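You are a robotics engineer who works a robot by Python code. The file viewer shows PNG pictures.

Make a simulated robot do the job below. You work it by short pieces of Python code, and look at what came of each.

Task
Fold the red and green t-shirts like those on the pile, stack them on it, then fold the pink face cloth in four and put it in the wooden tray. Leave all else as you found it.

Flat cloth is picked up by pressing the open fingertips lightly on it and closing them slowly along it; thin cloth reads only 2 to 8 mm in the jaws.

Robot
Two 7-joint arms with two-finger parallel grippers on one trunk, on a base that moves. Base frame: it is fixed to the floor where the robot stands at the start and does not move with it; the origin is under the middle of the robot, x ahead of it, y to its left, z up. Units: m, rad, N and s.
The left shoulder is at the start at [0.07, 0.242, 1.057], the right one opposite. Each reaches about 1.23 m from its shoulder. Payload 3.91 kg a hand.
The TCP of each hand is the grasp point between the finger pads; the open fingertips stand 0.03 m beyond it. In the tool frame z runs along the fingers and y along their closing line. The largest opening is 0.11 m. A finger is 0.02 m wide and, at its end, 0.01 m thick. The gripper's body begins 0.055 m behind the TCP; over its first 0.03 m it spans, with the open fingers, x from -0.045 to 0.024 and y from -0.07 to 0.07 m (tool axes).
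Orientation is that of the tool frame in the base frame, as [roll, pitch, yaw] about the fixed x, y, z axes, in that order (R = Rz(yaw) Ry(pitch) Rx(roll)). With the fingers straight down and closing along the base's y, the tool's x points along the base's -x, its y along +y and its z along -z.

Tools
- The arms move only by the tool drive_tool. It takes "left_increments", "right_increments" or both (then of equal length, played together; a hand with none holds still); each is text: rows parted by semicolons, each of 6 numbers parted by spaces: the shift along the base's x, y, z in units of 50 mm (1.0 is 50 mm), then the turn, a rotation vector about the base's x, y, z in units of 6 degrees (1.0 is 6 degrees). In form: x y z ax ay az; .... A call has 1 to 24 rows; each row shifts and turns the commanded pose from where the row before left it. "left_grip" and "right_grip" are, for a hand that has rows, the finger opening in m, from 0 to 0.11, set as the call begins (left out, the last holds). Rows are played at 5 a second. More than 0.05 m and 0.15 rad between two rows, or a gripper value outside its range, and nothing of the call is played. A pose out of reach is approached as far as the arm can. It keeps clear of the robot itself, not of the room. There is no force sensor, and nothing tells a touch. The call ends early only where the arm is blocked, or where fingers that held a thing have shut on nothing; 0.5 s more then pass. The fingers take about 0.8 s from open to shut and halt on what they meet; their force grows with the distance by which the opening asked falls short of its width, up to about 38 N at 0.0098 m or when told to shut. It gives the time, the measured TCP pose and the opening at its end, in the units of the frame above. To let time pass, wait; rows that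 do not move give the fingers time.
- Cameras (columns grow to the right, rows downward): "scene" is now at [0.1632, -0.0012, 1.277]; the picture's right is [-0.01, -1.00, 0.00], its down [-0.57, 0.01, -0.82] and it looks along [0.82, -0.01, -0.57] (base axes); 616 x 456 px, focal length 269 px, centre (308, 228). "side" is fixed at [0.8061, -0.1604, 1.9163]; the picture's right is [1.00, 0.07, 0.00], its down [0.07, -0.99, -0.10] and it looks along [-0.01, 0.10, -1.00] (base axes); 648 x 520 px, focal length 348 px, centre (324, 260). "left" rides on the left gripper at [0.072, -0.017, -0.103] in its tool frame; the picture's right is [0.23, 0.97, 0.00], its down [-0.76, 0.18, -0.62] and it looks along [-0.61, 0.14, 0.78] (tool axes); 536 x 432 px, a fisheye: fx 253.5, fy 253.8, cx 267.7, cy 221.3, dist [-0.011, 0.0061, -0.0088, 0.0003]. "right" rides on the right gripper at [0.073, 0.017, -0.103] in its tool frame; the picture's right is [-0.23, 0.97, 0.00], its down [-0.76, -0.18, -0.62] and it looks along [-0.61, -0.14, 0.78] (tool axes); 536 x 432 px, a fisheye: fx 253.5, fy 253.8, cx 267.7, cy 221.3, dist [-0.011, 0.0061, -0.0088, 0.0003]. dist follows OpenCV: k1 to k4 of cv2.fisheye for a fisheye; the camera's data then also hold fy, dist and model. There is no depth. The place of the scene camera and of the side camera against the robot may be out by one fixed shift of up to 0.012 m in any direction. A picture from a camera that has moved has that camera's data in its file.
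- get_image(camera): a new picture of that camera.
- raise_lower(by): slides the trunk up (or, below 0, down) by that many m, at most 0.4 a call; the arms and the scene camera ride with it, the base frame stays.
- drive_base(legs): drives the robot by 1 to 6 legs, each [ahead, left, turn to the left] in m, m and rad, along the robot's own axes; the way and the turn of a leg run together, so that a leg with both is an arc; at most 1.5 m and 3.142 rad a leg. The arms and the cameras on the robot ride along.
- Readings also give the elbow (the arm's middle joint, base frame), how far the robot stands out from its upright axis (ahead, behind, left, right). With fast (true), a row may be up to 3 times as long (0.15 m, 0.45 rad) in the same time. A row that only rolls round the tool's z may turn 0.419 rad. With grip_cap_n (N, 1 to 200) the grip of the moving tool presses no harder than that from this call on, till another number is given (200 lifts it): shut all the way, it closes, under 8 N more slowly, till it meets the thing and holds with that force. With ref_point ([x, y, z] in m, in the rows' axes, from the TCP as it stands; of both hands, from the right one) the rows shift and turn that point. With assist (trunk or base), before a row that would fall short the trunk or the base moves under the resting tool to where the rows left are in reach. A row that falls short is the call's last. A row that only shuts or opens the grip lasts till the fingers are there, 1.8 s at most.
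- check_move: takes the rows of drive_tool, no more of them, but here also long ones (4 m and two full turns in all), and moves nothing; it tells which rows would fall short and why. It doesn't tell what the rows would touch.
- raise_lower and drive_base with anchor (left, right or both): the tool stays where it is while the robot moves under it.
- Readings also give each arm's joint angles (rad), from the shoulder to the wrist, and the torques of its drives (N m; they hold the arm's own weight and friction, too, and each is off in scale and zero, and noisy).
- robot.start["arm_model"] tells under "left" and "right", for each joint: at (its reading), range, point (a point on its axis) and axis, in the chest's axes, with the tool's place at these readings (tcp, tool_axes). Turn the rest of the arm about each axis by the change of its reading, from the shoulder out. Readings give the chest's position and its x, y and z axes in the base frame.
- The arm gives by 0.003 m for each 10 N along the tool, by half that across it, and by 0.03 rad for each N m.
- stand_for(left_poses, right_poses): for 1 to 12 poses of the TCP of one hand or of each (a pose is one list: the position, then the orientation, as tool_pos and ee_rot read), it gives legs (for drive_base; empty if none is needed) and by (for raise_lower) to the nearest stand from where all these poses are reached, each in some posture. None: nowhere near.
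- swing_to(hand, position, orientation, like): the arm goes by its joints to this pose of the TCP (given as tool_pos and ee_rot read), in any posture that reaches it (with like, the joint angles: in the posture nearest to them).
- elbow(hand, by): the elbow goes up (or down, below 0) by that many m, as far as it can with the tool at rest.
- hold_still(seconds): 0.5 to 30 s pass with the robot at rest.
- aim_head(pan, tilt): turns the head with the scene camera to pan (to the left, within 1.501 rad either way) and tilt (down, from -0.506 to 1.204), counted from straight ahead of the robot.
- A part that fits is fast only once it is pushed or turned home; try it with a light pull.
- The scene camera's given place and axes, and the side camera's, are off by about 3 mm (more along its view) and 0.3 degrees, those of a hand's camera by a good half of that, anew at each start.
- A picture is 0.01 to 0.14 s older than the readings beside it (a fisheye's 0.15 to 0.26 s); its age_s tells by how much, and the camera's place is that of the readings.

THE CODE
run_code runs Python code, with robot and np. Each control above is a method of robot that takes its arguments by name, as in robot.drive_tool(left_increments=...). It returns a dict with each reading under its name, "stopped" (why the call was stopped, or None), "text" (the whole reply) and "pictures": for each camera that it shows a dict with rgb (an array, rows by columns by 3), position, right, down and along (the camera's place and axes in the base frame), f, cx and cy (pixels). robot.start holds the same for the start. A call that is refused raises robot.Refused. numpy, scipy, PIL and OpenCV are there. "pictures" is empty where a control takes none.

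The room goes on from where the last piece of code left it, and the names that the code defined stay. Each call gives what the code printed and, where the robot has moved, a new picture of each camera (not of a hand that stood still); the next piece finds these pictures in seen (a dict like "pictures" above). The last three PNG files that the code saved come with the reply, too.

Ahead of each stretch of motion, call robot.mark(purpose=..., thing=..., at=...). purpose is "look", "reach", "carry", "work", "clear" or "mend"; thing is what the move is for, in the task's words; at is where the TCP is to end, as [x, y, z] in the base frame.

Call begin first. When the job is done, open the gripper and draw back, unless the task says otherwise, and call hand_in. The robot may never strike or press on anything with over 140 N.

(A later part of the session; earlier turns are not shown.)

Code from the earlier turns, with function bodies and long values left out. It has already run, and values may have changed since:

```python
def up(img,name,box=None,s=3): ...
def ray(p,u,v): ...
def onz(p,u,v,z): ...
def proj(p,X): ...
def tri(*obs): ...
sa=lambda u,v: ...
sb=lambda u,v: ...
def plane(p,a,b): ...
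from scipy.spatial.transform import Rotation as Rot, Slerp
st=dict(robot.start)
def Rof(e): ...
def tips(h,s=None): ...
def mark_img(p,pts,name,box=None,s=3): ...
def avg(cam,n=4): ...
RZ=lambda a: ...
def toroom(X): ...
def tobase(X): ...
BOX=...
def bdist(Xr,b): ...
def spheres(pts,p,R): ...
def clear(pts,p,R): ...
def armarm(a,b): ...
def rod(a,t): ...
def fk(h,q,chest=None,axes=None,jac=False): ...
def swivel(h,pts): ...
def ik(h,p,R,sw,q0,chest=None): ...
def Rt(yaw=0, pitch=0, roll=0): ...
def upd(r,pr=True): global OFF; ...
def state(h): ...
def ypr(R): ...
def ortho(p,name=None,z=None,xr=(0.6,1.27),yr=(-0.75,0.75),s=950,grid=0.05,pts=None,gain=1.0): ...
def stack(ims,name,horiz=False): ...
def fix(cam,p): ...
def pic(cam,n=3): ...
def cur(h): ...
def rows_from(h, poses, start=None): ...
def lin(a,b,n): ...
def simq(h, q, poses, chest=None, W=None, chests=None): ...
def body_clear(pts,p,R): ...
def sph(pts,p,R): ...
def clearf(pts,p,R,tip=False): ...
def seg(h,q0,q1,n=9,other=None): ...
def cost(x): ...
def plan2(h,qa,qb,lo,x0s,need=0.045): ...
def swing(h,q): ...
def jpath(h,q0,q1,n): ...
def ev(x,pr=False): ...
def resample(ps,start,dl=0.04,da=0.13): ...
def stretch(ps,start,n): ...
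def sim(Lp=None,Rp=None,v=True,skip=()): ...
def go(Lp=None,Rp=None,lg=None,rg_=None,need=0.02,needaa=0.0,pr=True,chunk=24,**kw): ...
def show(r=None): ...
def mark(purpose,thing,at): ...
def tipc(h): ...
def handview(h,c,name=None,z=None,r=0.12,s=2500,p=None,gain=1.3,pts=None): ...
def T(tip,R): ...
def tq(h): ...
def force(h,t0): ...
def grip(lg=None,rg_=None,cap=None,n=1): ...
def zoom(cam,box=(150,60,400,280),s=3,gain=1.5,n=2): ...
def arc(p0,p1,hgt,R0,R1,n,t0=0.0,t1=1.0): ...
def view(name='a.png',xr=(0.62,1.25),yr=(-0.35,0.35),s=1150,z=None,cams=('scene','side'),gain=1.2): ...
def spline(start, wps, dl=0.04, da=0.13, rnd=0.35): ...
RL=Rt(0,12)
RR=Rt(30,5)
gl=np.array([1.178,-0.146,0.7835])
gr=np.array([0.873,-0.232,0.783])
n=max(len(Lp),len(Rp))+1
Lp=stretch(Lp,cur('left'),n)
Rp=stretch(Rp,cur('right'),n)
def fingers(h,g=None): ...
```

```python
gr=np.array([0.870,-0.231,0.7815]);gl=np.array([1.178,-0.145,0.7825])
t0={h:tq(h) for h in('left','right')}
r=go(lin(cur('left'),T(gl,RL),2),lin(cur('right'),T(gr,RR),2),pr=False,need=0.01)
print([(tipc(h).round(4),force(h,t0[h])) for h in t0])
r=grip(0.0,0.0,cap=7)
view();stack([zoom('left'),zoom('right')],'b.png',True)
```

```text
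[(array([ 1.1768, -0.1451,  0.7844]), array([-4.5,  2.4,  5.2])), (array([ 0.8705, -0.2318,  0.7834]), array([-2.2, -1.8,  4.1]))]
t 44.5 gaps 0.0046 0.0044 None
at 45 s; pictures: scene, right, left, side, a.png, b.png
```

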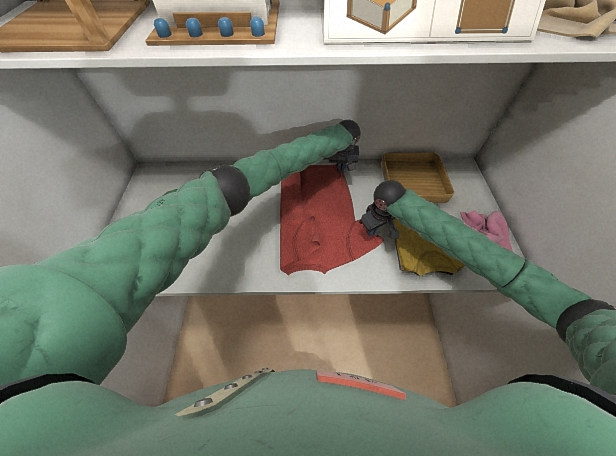

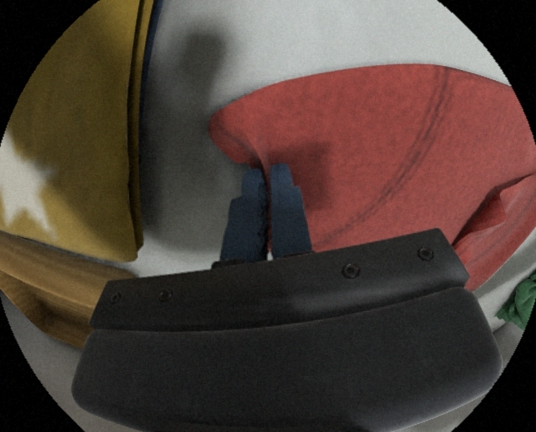

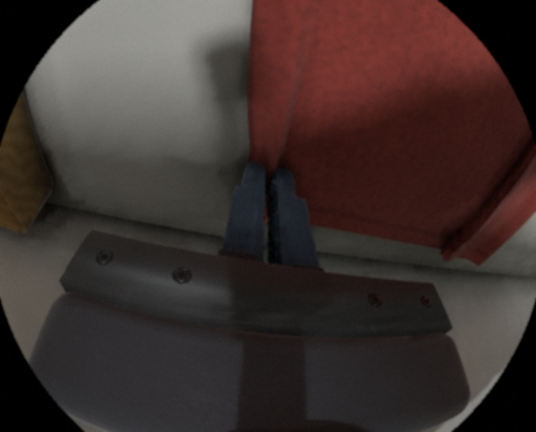

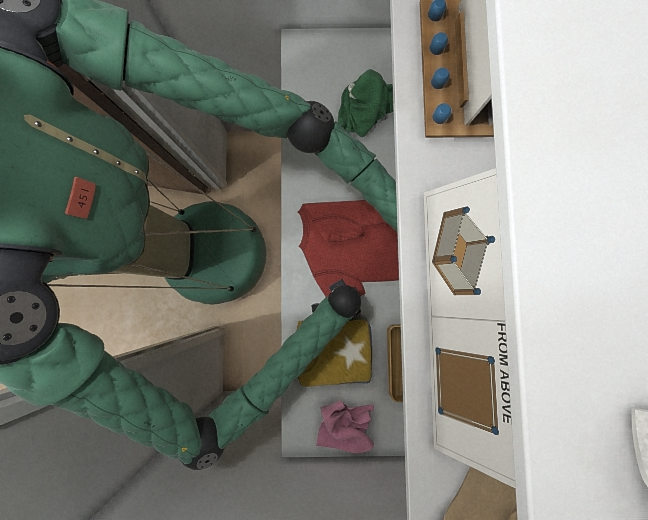

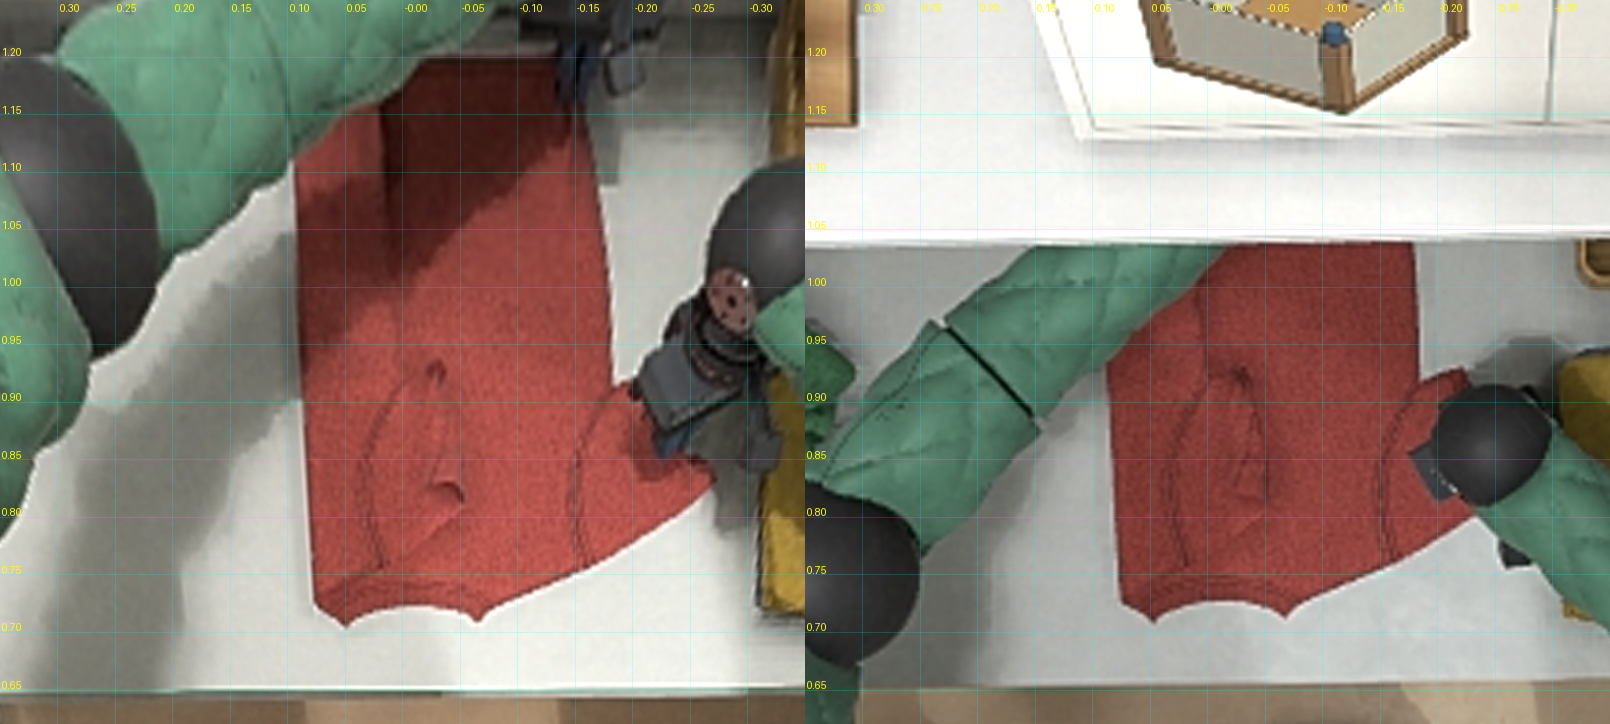

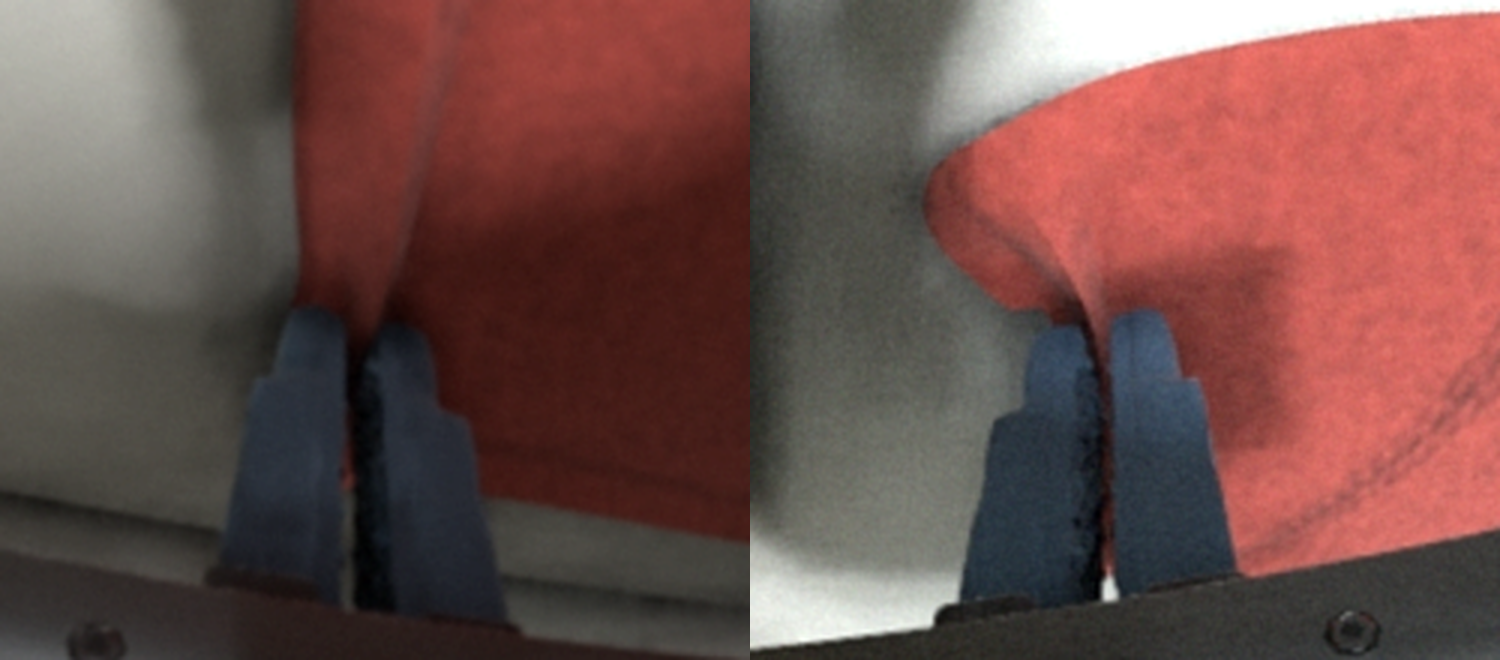

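```python
mark('work','red t-shirt',[0.87,0.015,0.84])
RL1=Rt(0,12,-30);RR1=Rt(-20,8,-30)
LA=arc(tipc('left'),[1.176,-0.067,0.803],0.026,RL,RL1,14)
RA=arc(tipc('right'),[0.864,-0.001,0.812],0.08,RR,RR1,14)
sim(LA,RA)
r=go(LA,RA,grip_cap_n=25,need=0.01)
view();stack([zoom('left'),zoom('right')],'b.png',True)
```

```text
left n 14 clear (np.float64(0.032), 'back', 'hand', 12) err 0.000 q [ 0.89  0.22 -1.04  1.    1.19 -1.02  0.47] elb [0.72 0.32 1.07] sw -35
right n 14 clear (np.float64(0.049), 'rjamb', 'up', 0) err 0.000 q [ 0.97  0.27 -1.55  1.57  0.92 -1.98  1.71] elb [ 0.73 -0.36  1.09] sw -18
armarm (-0.01, 'fa', 'fa', 12)
left n 14 clear (np.float64(0.032), 'back', 'hand', 12) err 0.000 q [ 0.89  0.22 -1.04  1.    1.19 -1.02  0.47] elb [0.72 0.32 1.07] sw -35
right n 14 clear (np.float64(0.049), 'rjamb', 'up', 0) err 0.000 q [ 0.97  0.27 -1.55  1.57  0.92 -1.98  1.71] elb [ 0.73 -0.36  1.09] sw -18
armarm (-0.01, 'fa', 'fa', 12)
Traceback (most recent call last):
  File "code41", line 7, in <module>
    r=go(LA,RA,grip_cap_n=25,need=0.01)
  File "code30", line 25, in go
    if w<need or aa<needaa: sim(Lp,Rp);raise Exception('not clear, nothing moved')
                                       ^^^^^^^^^^^^^^^^^^^^^^^^^^^^^^^^^^^^^^^^^^^
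Exception: not clear, nothing moved
at 45 s; pictures: none, as the robot has not moved
```

```python
for RR1 in (Rt(0,30,-25),Rt(-10,35,-25),Rt(0,40,-30),Rt(10,30,-25)):
    RL1=Rt(0,10,-25)
    LA=arc(tipc('left'),[1.176,-0.067,0.803],0.026,RL,RL1,14)
    RA=arc(tipc('right'),[0.864,-0.001,0.812],0.08,RR,RR1,14)
    sim(LA,RA)
```

```text
left n 14 clear (np.float64(0.031), 'back', 'hand', 12) err 0.000 q [ 0.92  0.2  -1.08  0.99  1.14 -1.08  0.54] elb [0.73 0.31 1.08] sw -33
right n 14 clear (np.float64(0.048), 'rjamb', 'up', 0) err 0.000 q [ 0.5   0.27 -1.15  1.79 -0.09 -1.94  1.13] elb [ 0.56 -0.36  0.93] sw -49
armarm (0.067, 'fa', 'fa', 12)
left n 14 clear (np.float64(0.031), 'back', 'hand', 12) err 0.000 q [ 0.92  0.2  -1.08  0.99  1.14 -1.08  0.54] elb [0.73 0.31 1.08] sw -33
right n 14 clear (np.float64(0.048), 'rjamb', 'up', 0) err 0.000 q [ 0.87  0.31 -1.58  1.75  0.32 -1.98  1.7 ] elb [ 0.69 -0.38  1.05] sw -22
armarm (0.055, 'fa', 'fa', 12)
left n 14 clear (np.float64(0.031), 'back', 'hand', 12) err 0.000 q [ 0.92  0.2  -1.08  0.99  1.14 -1.08  0.54] elb [0.73 0.31 1.08] sw -33
right n 14 clear (np.float64(0.048), 'rjamb', 'up', 0) err 0.000 q [ 0.48  0.25 -1.19  1.77 -0.3  -1.95  1.19] elb [ 0.55 -0.35  0.93] sw -50
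armarm (0.08, 'fa', 'fa', 11)
left n 14 clear (np.float64(0.031), 'back', 'hand', 12) err 0.000 q [ 0.92  0.2  -1.08  0.99  1.14 -1.08  0.54] elb [0.73 0.31 1.08] sw -33
right n 14 clear (np.float64(0.048), 'rjamb', 'up', 0) err 0.000 q [ 0.5   0.31 -1.16  1.84 -0.09 -1.84  1.  ] elb [ 0.55 -0.39  0.94] sw -48
armarm (0.089, 'fa', 'fa', 12)
at 45 s; pictures: none, as the robot has not moved
```

```python
RR1=Rt(0,30,-25)
RA=arc(tipc('right'),[0.864,-0.001,0.814],0.08,RR,RR1,14)
r=go(LA,RA,grip_cap_n=25,need=0.01)
view();stack([zoom('left'),zoom('right')],'b.png',True)
```

```text
t 48.5 base [0.2217, 0.0103, 0.064] chest 1.3913
left [ 1.1714 -0.0538  0.8287] ypr [ -0.  10. -25.] gap 0.004 elb [0.73 0.31 1.08] sw -33 (0.031, 'back', 'hand') q [ 0.92  0.2  -1.08  0.99  1.13 -1.07  0.54] tq [40.44, -2.41, 10.57, 11.78]
right [0.8501 0.0111 0.8364] ypr [  0.  30. -25.] gap 0.0037 elb [ 0.55 -0.36  0.93] sw -50 (0.073, 'table', 'hand') q [ 0.49  0.27 -1.13  1.81 -0.12 -1.94  1.11] tq [31.12, -7.31, 7.6, 12.93]
armarm (0.071, 'fa', 'fa')
at 49 s; pictures: scene, right, left, side, a.png, b.png
```

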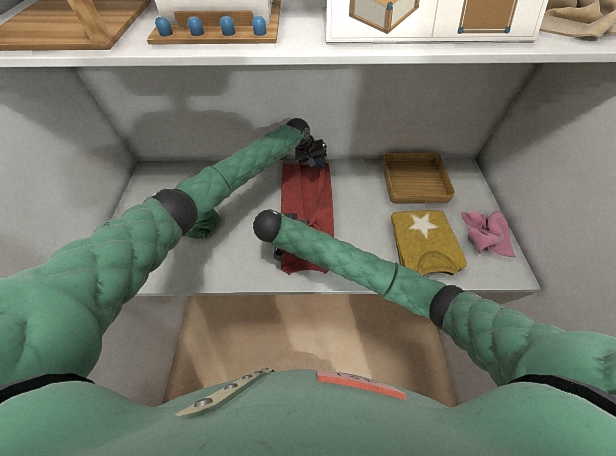

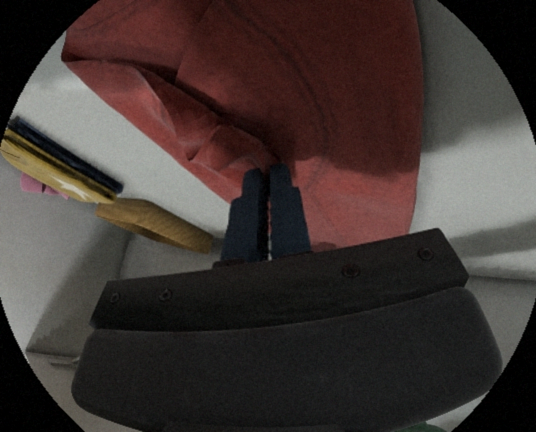

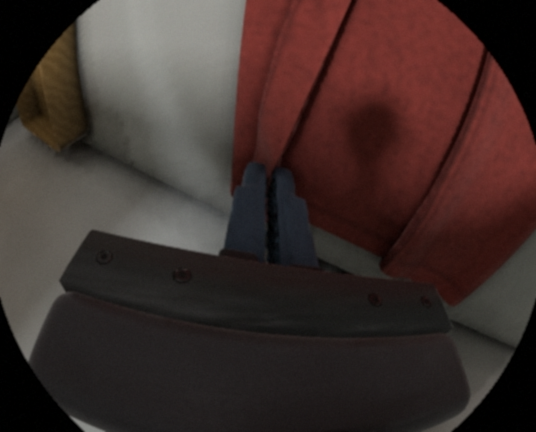

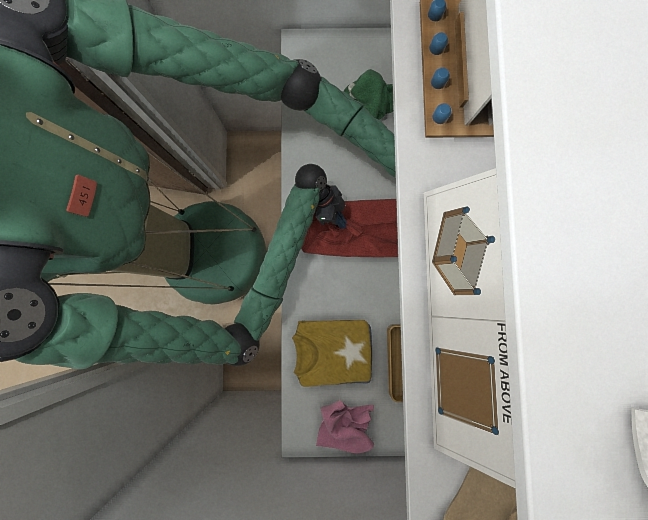

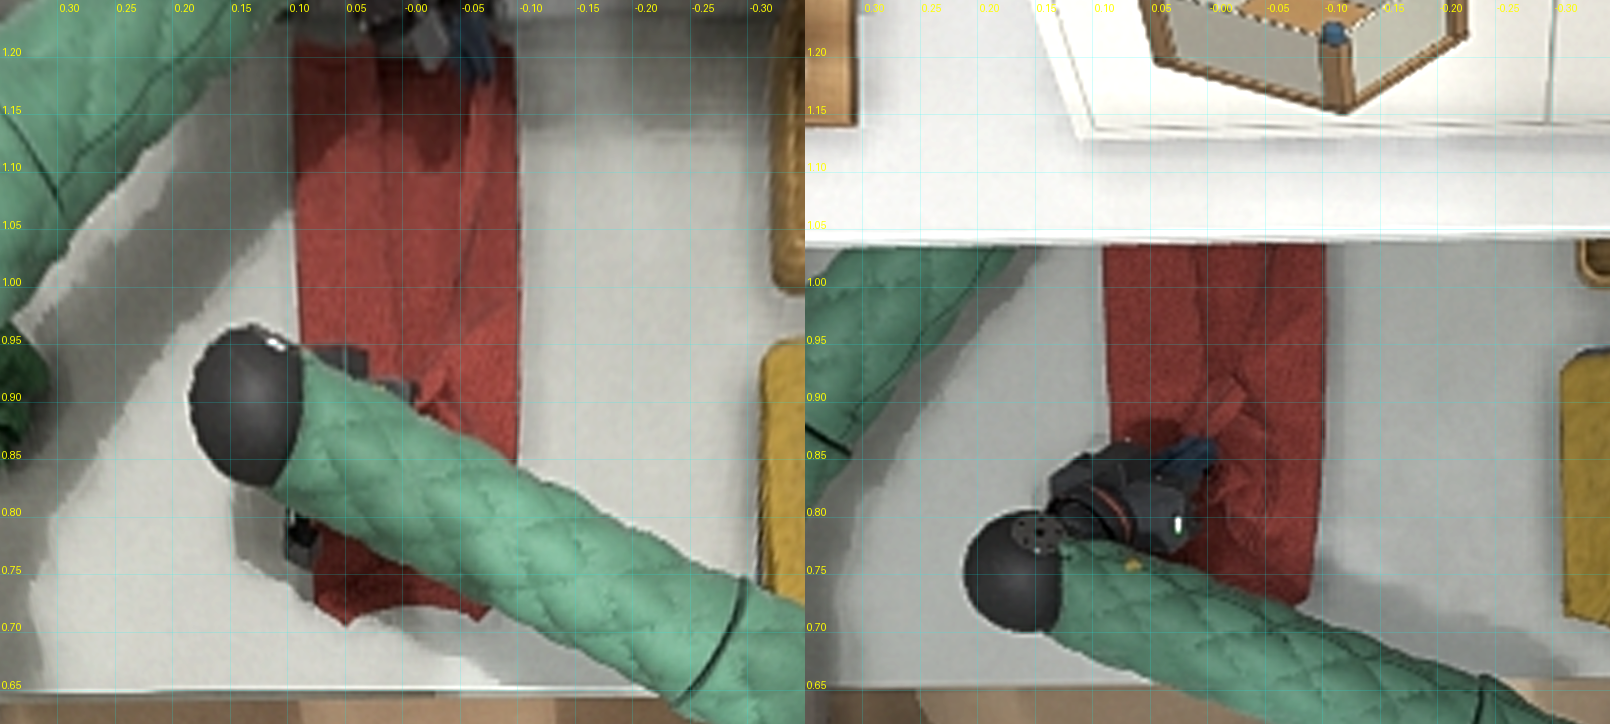

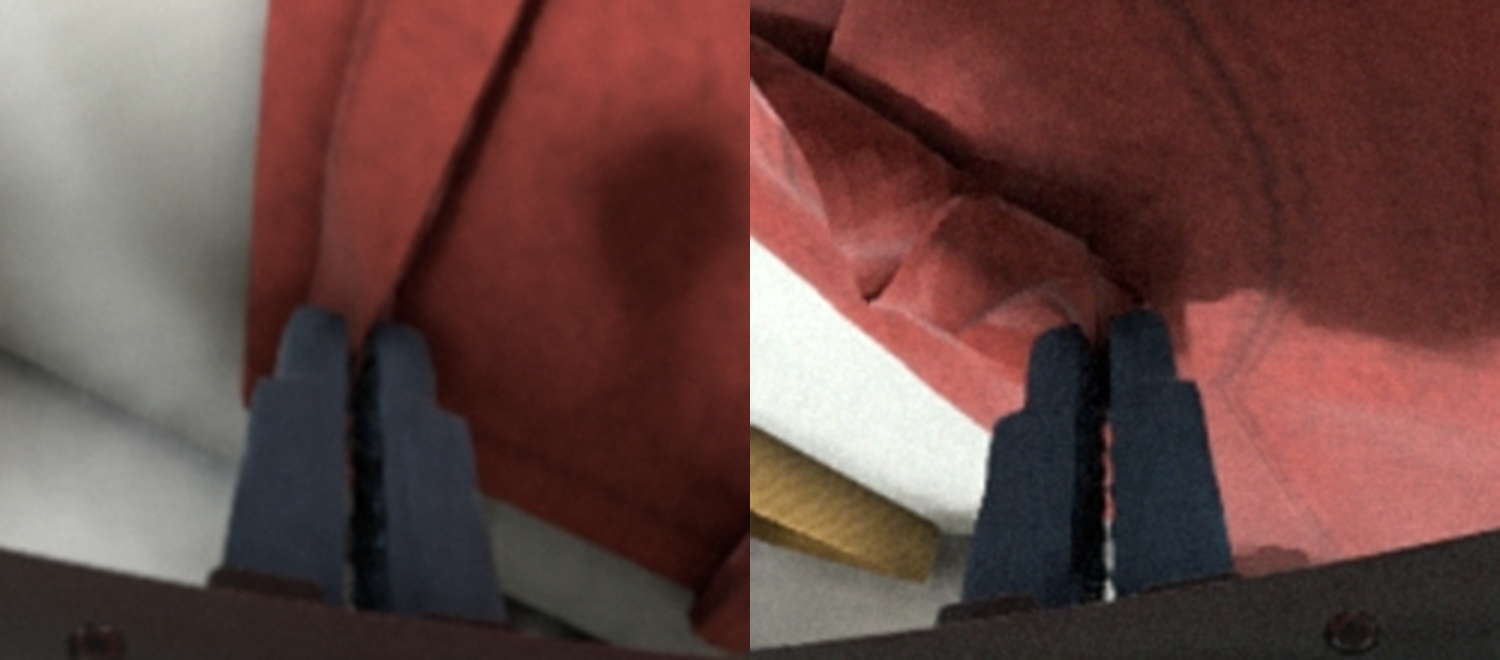

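```python
mark('clear','red t-shirt',[0.83,0.04,0.89])
r=go([T([1.176,-0.069,0.801],RL1)]*3,[T([0.860,-0.006,0.812],RR1)]*3,lg=0.024,rg_=0.024,need=0.01,pr=False)
Lp=lin(cur('left'),T([1.165,-0.03,0.85],Rt(0,10,-15)),3);Rp=lin(cur('right'),T([0.84,0.02,0.865],Rt(0,25,-15)),3)
r=go(Lp,Rp,need=0.01)
view();view('b.png',cams=('left','right'))
RLs=Rt(-90,18);RRs=Rt(90,18)
gl=np.array([0.742,0.055,0.783]);gr=np.array([0.742,-0.068,0.783])
Rp=spline(cur('right'),[T(gr+[0,-0.02,0.07],RRs),T(gr+[0,0,0.03],RRs)])
Lp=spline(cur('left'),[T([1.0,0.12,0.88],Rt(-45,10)),T(gl+[0.02,0.03,0.08],RLs),T(gl+[0,0,0.03],RLs)])
sim(Lp,Rp)
```

```text
t 51.0 base [0.2217, 0.0103, 0.064] chest 1.3921
left [ 1.1599 -0.022   0.8783] ypr [  0.  10. -15.] gap 0.024 elb [0.74 0.35 1.11] sw -29 (0.044, 'back', 'hand') q [ 0.97  0.27 -1.13  1.14  1.02 -1.23  0.72] tq [40.78, 0.13, 12.98, 10.75]
right [0.8276 0.0278 0.8918] ypr [ -0.  25. -15.] gap 0.0238 elb [ 0.55 -0.37  0.93] sw -53 (0.077, 'rjamb', 'sh') q [ 0.48  0.28 -1.07  1.95  0.03 -1.94  1.07] tq [28.24, -7.59, 6.9, 13.24]
armarm (0.102, 'fa', 'fa')
left n 14 clear (np.float64(0.045), 'lwall', 'up', 11) err 0.000 q [ 0.78  0.79 -1.44  2.1   0.96 -1.17 -0.28] elb [0.58 0.59 1.11] sw -14
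right n 14 clear (np.float64(0.047), 'rwall', 'up', 12) err 0.000 q [ 0.6   0.75 -1.23  2.09  0.92 -1.28 -0.37] elb [ 0.54 -0.59  1.06] sw -23
armarm (0.102, 'hand', 'hand', 13)
at 51 s; pictures: scene, right, left, side, a.png, b.png
```

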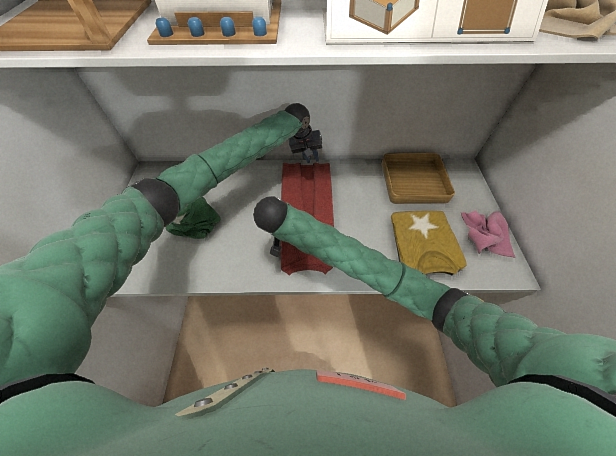

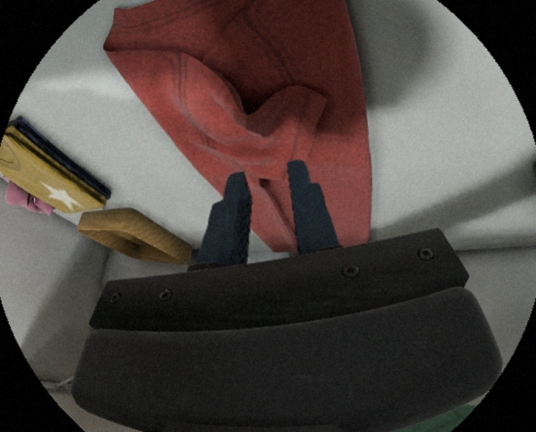

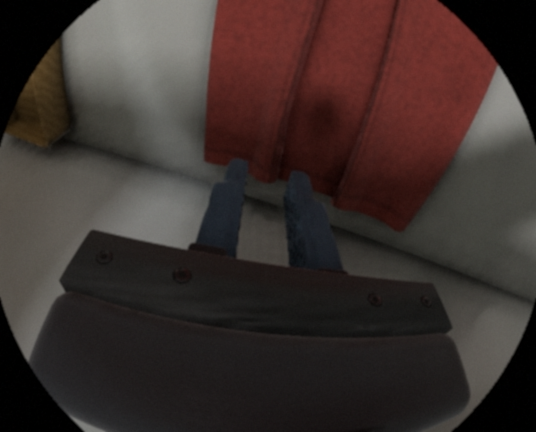

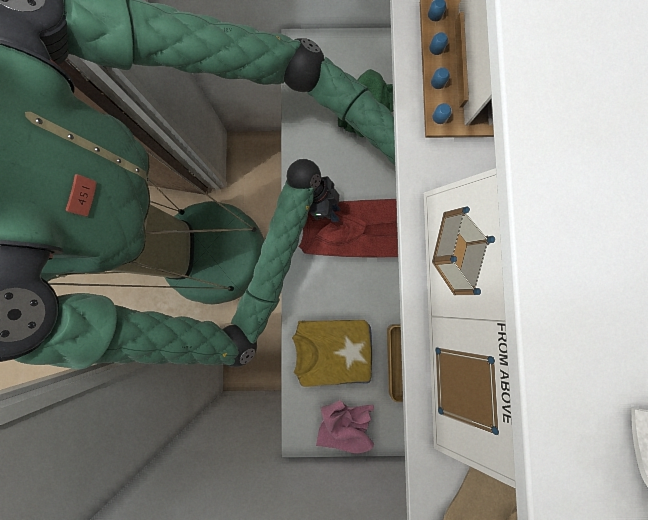

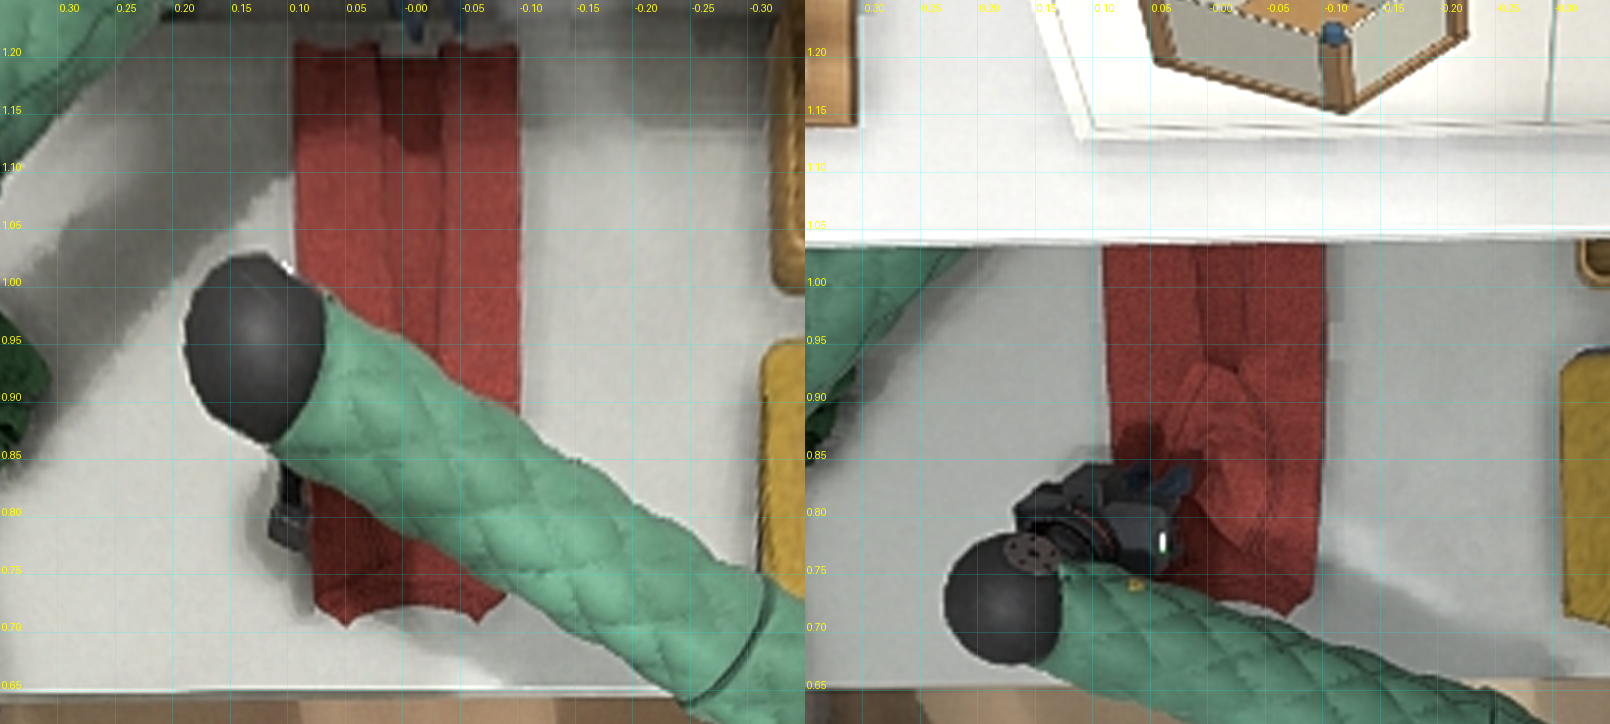

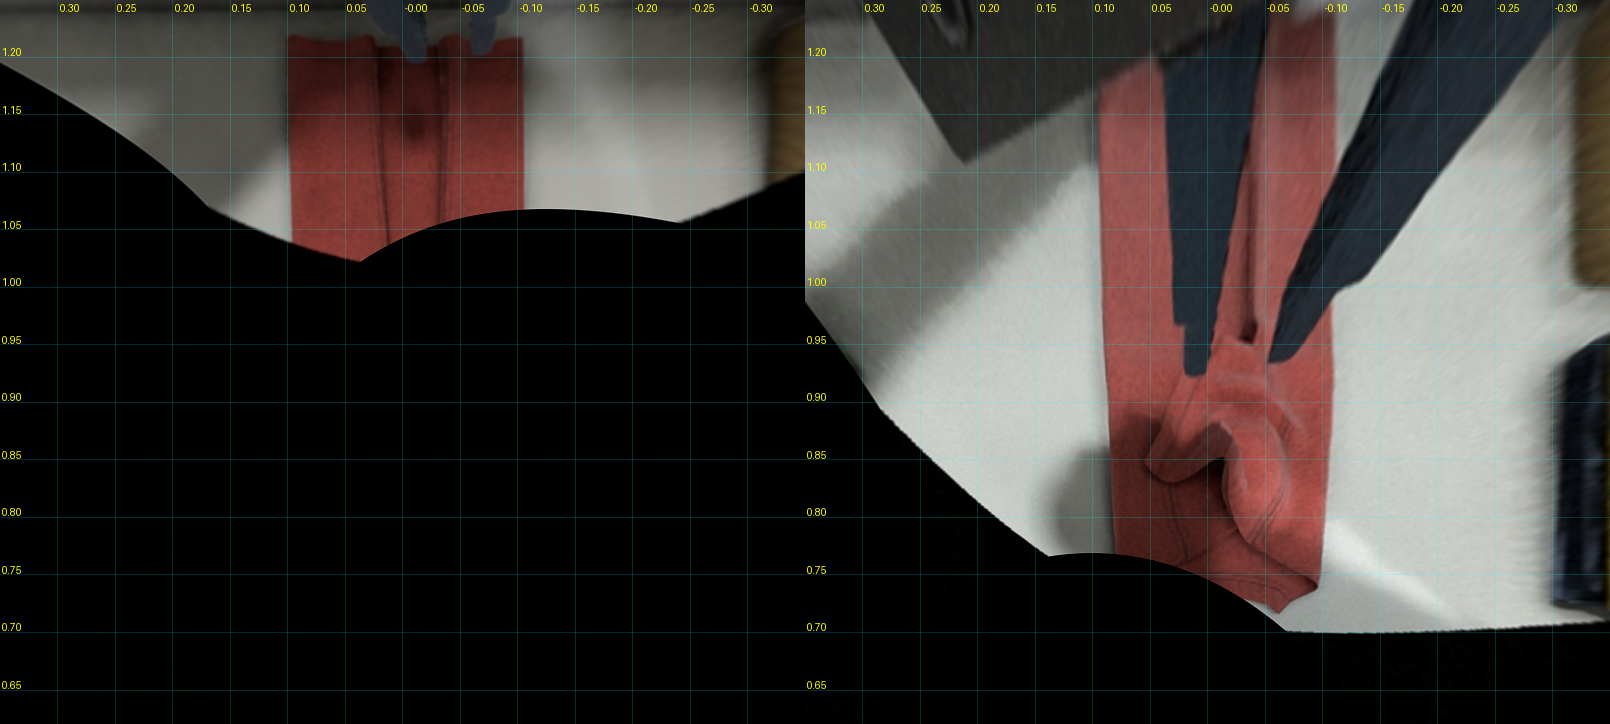

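```python
R3=pic('right',4);S3=pic('side',4)
up(R3['rgb'],'a.png',(80,0,400,260),4)
up(S3['rgb'],'b.png',(290,185,400,275),10)
```

```text
at 51 s; pictures: a.png, b.png
```

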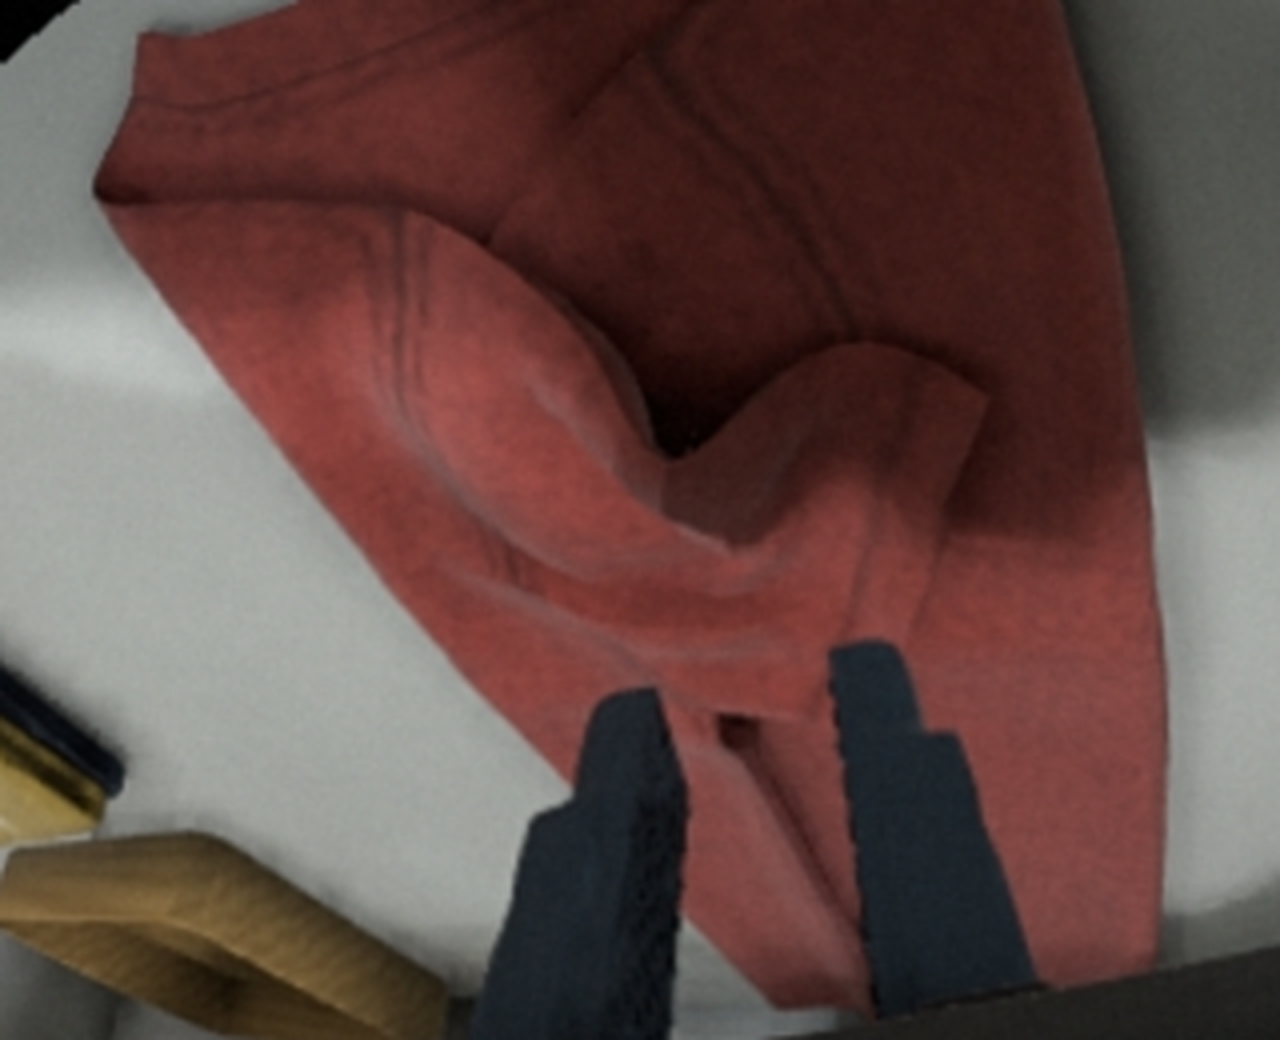

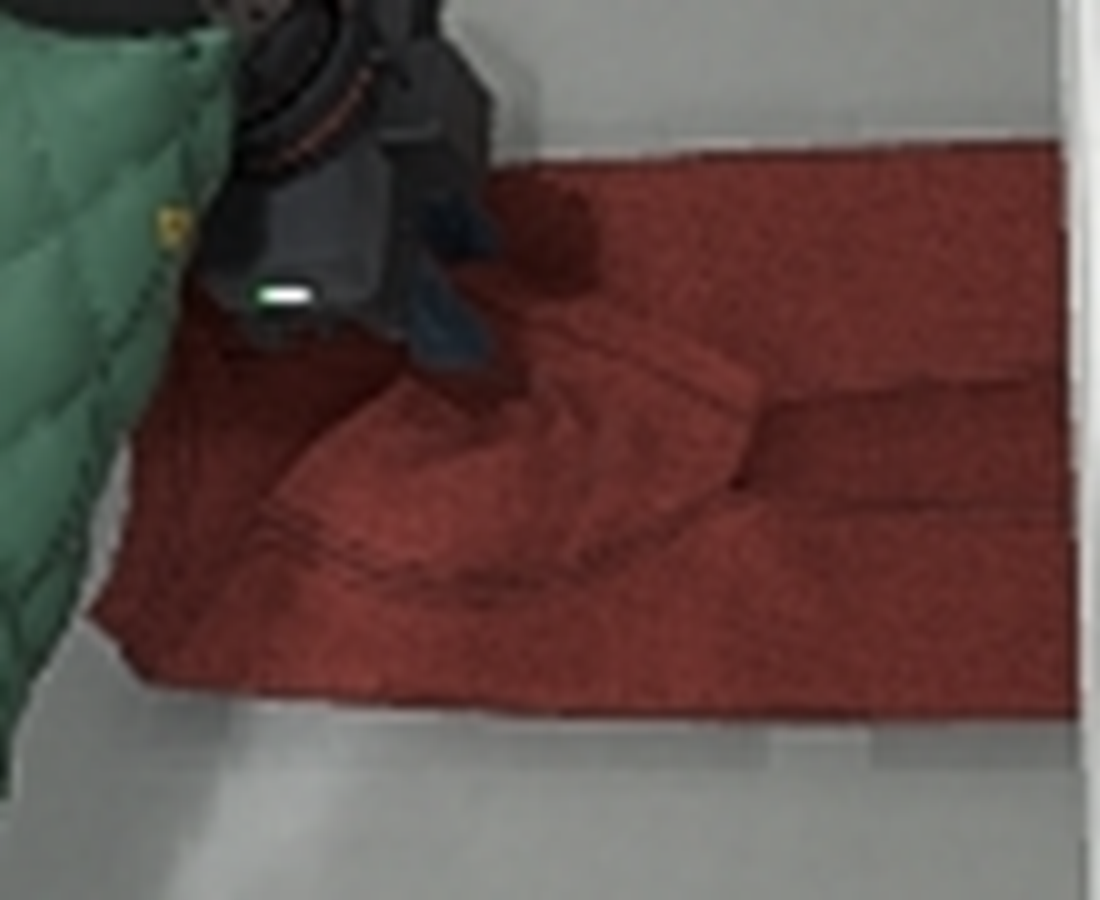

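```python
RLs=Rt(-90,10);RRs=Rt(90,10)
gl=np.array([0.735,0.060,0.783]);gr=np.array([0.738,-0.075,0.783])
Rp=spline(cur('right'),[T(gr+[0.01,0.0,0.07],Rt(70,10)),T(gr+[0,0,0.018],RRs)])
Lp=spline(cur('left'),[T([1.0,0.10,0.88],Rt(-45,5)),T(gl+[0.03,0.02,0.07],RLs),T(gl+[0,0,0.018],RLs)])
sim(Lp,Rp)
mark('reach','red t-shirt',T(gl,RLs)[0])
r=go(Lp,Rp,lg=0.034,rg_=0.034)
stack([handview('left',gl,pts=fingers('left')),handview('right',gr,pts=fingers('right'))],'a.png',True)
```

```text
left n 14 clear (np.float64(0.063), 'back', 'hand', 0) err 0.000 q [ 0.82  0.75 -1.5   2.09  0.91 -1.29 -0.22] elb [0.6  0.58 1.11] sw -14
right n 14 clear (np.float64(0.062), 'rjamb', 'up', 11) err 0.000 q [ 0.58  0.71 -1.23  2.08  0.84 -1.43 -0.35] elb [ 0.54 -0.58  1.04] sw -26
armarm (0.084, 'hand', 'hand', 13)
t 54.3 base [0.2217, 0.0103, 0.064] chest 1.3923
left [0.7348 0.0647 0.8317] ypr [-90.  10.  -0.] gap 0.0339 elb [0.6  0.57 1.1 ] sw -13 (0.077, 'ljamb', 'up') q [ 0.82  0.74 -1.51  2.08  0.9  -1.28 -0.21] tq [23.54, 14.63, 13.29, 11.79]
right [ 0.7381 -0.0802  0.8301] ypr [90. 10.  0.] gap 0.0339 elb [ 0.54 -0.57  1.04] sw -26 (0.06, 'rjamb', 'up') q [ 0.58  0.71 -1.23  2.08  0.83 -1.43 -0.35] tq [29.71, 7.42, 10.35, 11.27]
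armarm (0.083, 'hand', 'hand')
at 54 s; pictures: scene, right, left, side, a.png
```

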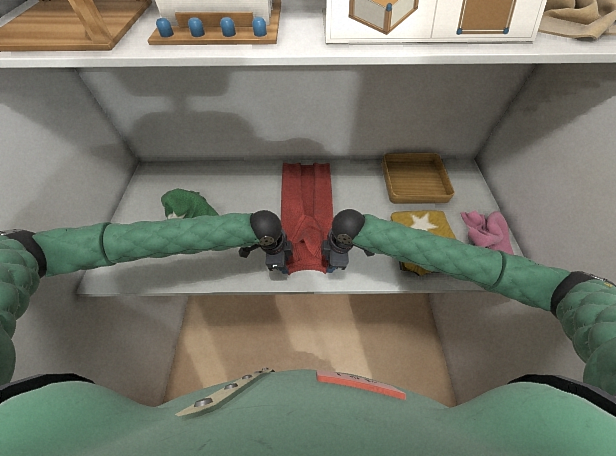

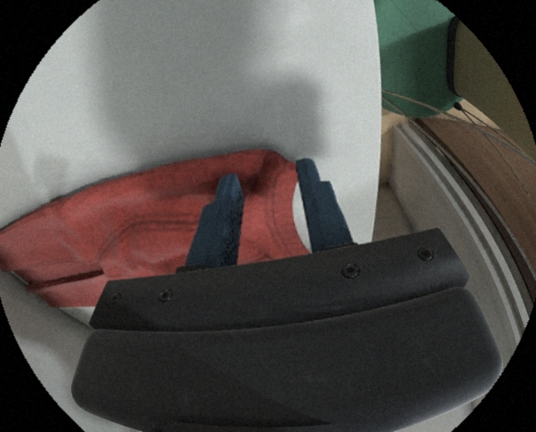

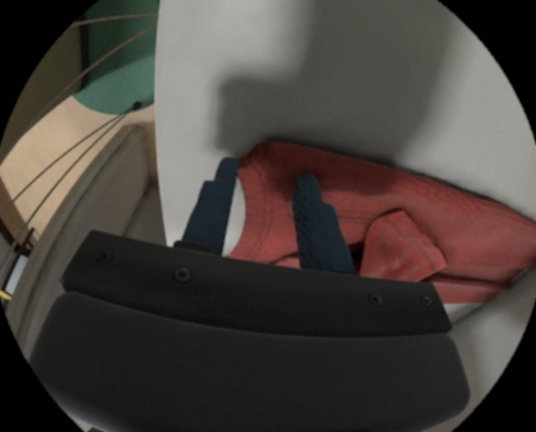

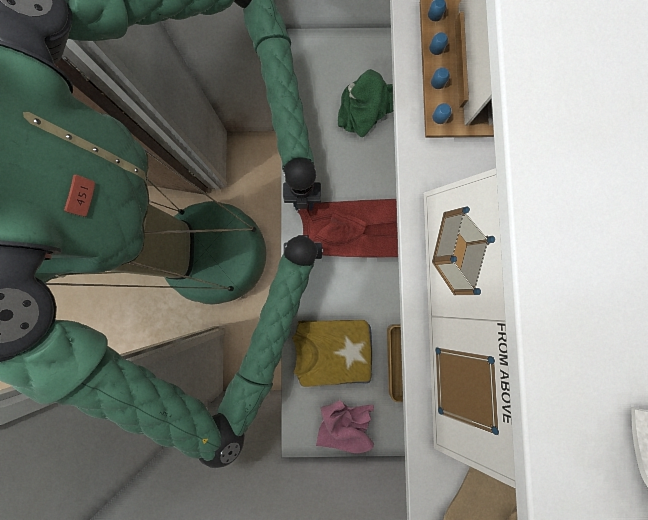

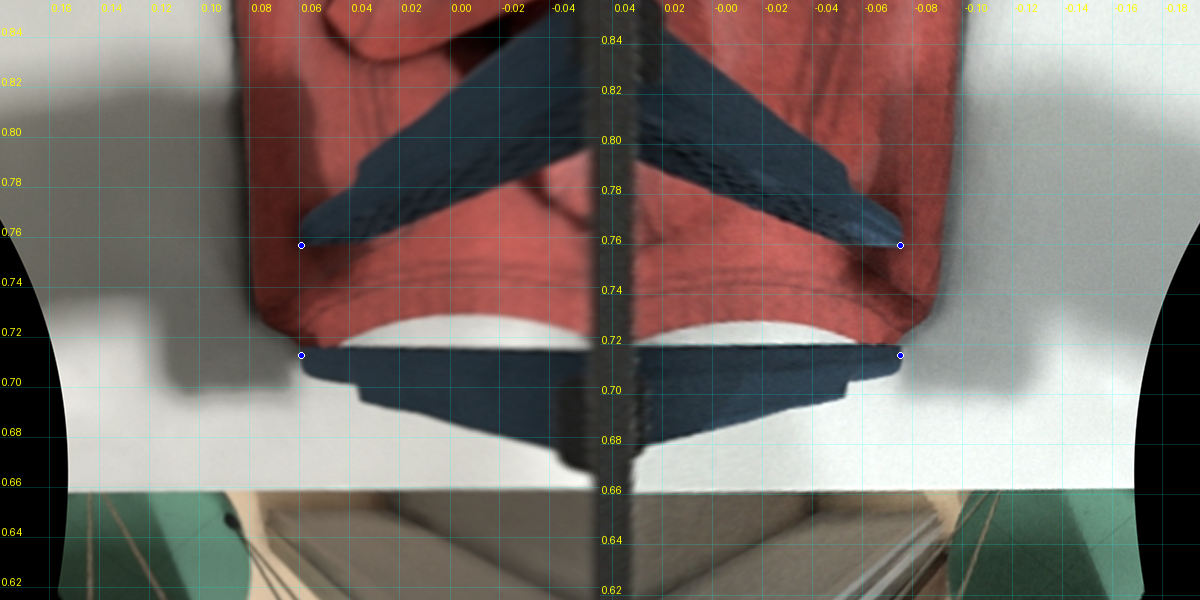

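```python
BOX['table']=([0.655,-2,0.74],[2,2,0.783]);BLO=np.array([b[0] for b in BOX.values()]);BHI=np.array([b[1] for b in BOX.values()])
gl=np.array([0.739,0.060,0.7825]);gr=np.array([0.742,-0.075,0.7825])
t0={h:tq(h) for h in('left','right')}
r=go(lin(cur('left'),T(gl,RLs),3),lin(cur('right'),T(gr,RRs),3),pr=False,need=0.01)
print([(tipc(h).round(4),force(h,t0[h])) for h in t0])
r=grip(0.0,0.0,cap=7)
stack([zoom('left'),zoom('right')],'b.png',True)
def Ry(d): return Rot.from_euler('y',-np.radians(d)).as_matrix()   # fingers lean ahead by d
def half(g,R,xb,xe):
    y=g[1]
    drag=lin(T(g,R),T([xb,y,0.80],Ry(-10)@R),5)
    return drag+arc([xb,y,0.80],[xe,y,0.818],0.11,Ry(-10)@R,Ry(-25)@R,18)
sim(half(gl,RLs,0.61,1.05),half(gr,RRs,0.613,1.053))
```

```text
[(array([0.7389, 0.06  , 0.7849]), array([0.1, 0.4, 9. ])), (array([ 0.7425, -0.0749,  0.7852]), array([-1.6, -0.2,  6.9]))]
t 58.1 gaps 0.0077 0.0055 None
left n 23 clear (np.float64(0.044), 'back', 'fa', 22) err 0.000 q [ 1.06  0.34 -1.38  1.04  1.56 -1.57 -0.88] elb [0.75 0.38 1.15] sw -14
right n 23 clear (np.float64(0.042), 'back', 'fa', 22) err 0.000 q [ 0.95  0.31 -1.13  1.04  1.35 -1.7  -0.9 ] elb [ 0.72 -0.38  1.1 ] sw -28
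armarm (0.084, 'hand', 'hand', 0)
at 58 s; pictures: scene, right, left, side, b.png
```

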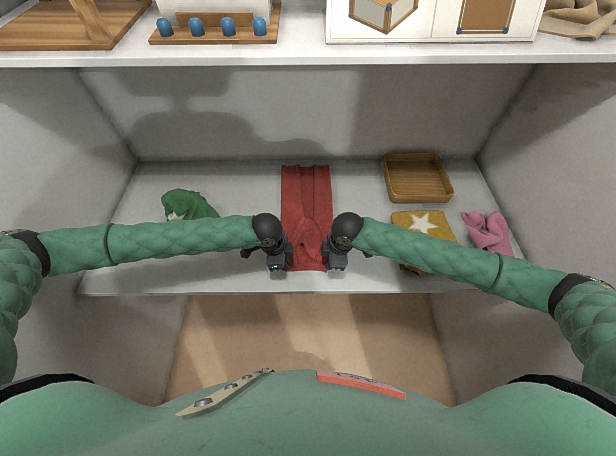

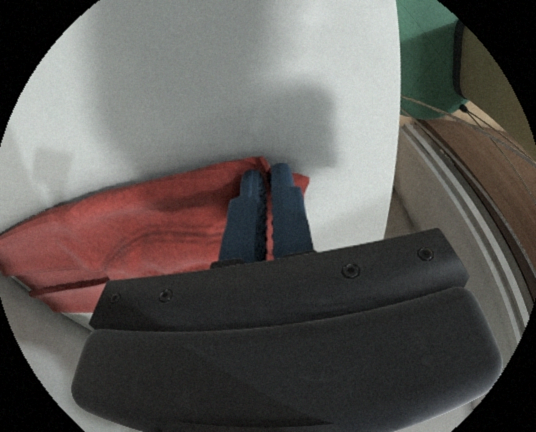

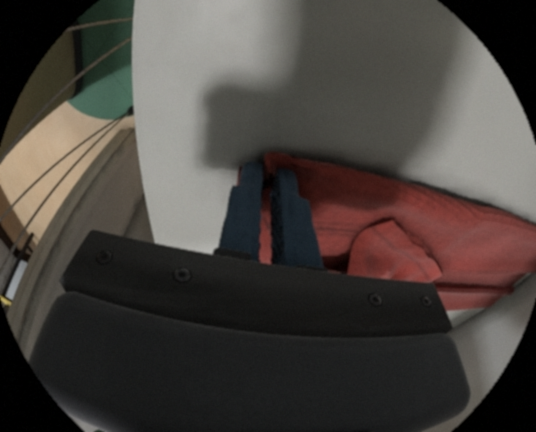

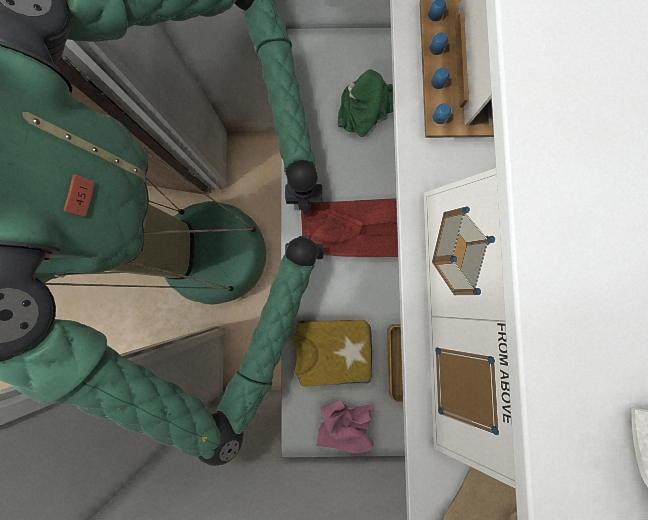

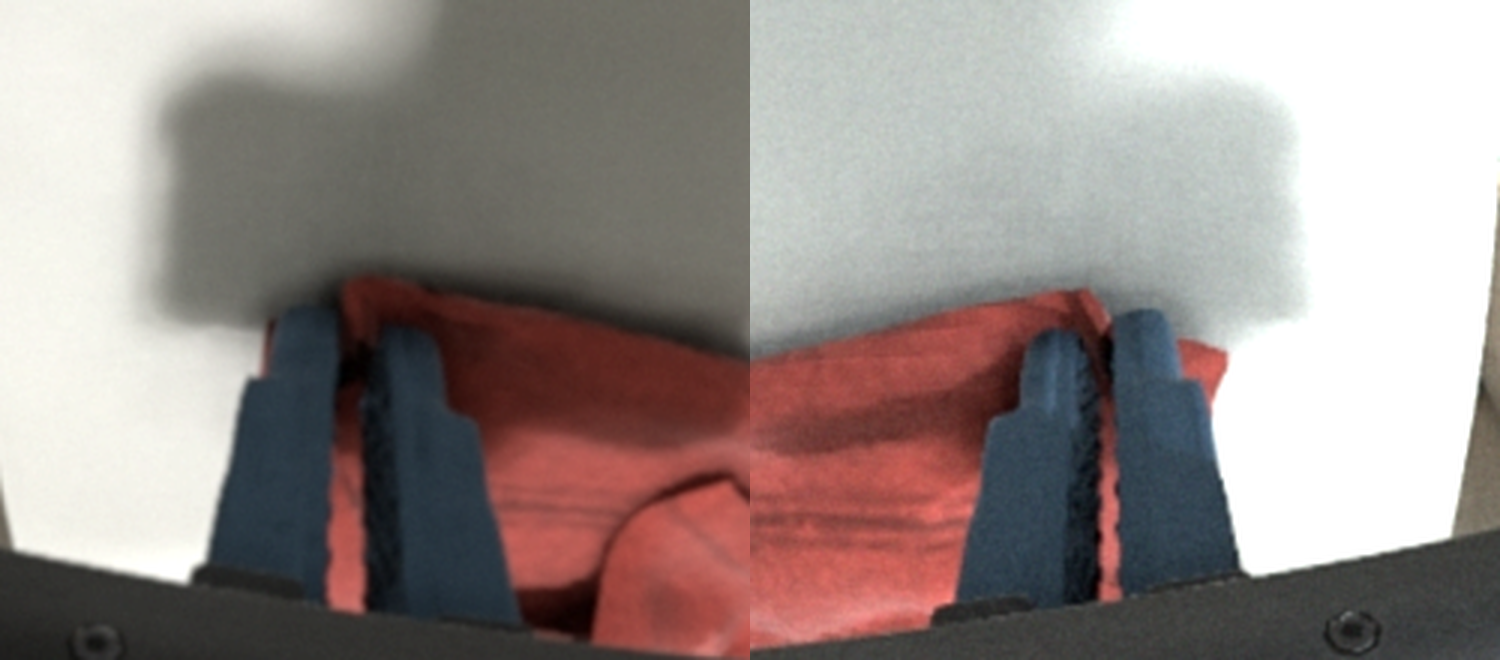

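```python
mark('work','red t-shirt',[1.06,0.06,0.845])
LA=half(gl,RLs,0.61,1.05);RA=half(gr,RRs,0.613,1.053)
r=go(LA[:15],RA[:15],grip_cap_n=25,need=0.01)
view();stack([zoom('left',(0,0,536,300),1.5),zoom('right',(0,0,536,300),1.5)],'b.png',True)
```

```text
t 62.3 base [0.2217, 0.0103, 0.064] chest 1.3925
left [0.8781 0.0655 0.9421] ypr [-86.   9. -19.] gap 0.0031 elb [0.68 0.53 1.16] sw -14 (0.091, 'ljamb', 'sh') q [ 1.01  0.64 -1.35  1.8   1.48 -1.52 -0.44] tq [32.38, 9.59, 16.24, 8.68]
right [ 0.881  -0.0802  0.9429] ypr [87.  9. 19.] gap 0.004 elb [ 0.64 -0.52  1.08] sw -28 (0.078, 'rjamb', 'sh') q [ 0.81  0.58 -1.08  1.79  1.34 -1.72 -0.48] tq [41.12, 3.98, 13.16, 8.84]
armarm (0.083, 'hand', 'hand')
at 63 s; pictures: scene, right, left, side, a.png, b.png
```

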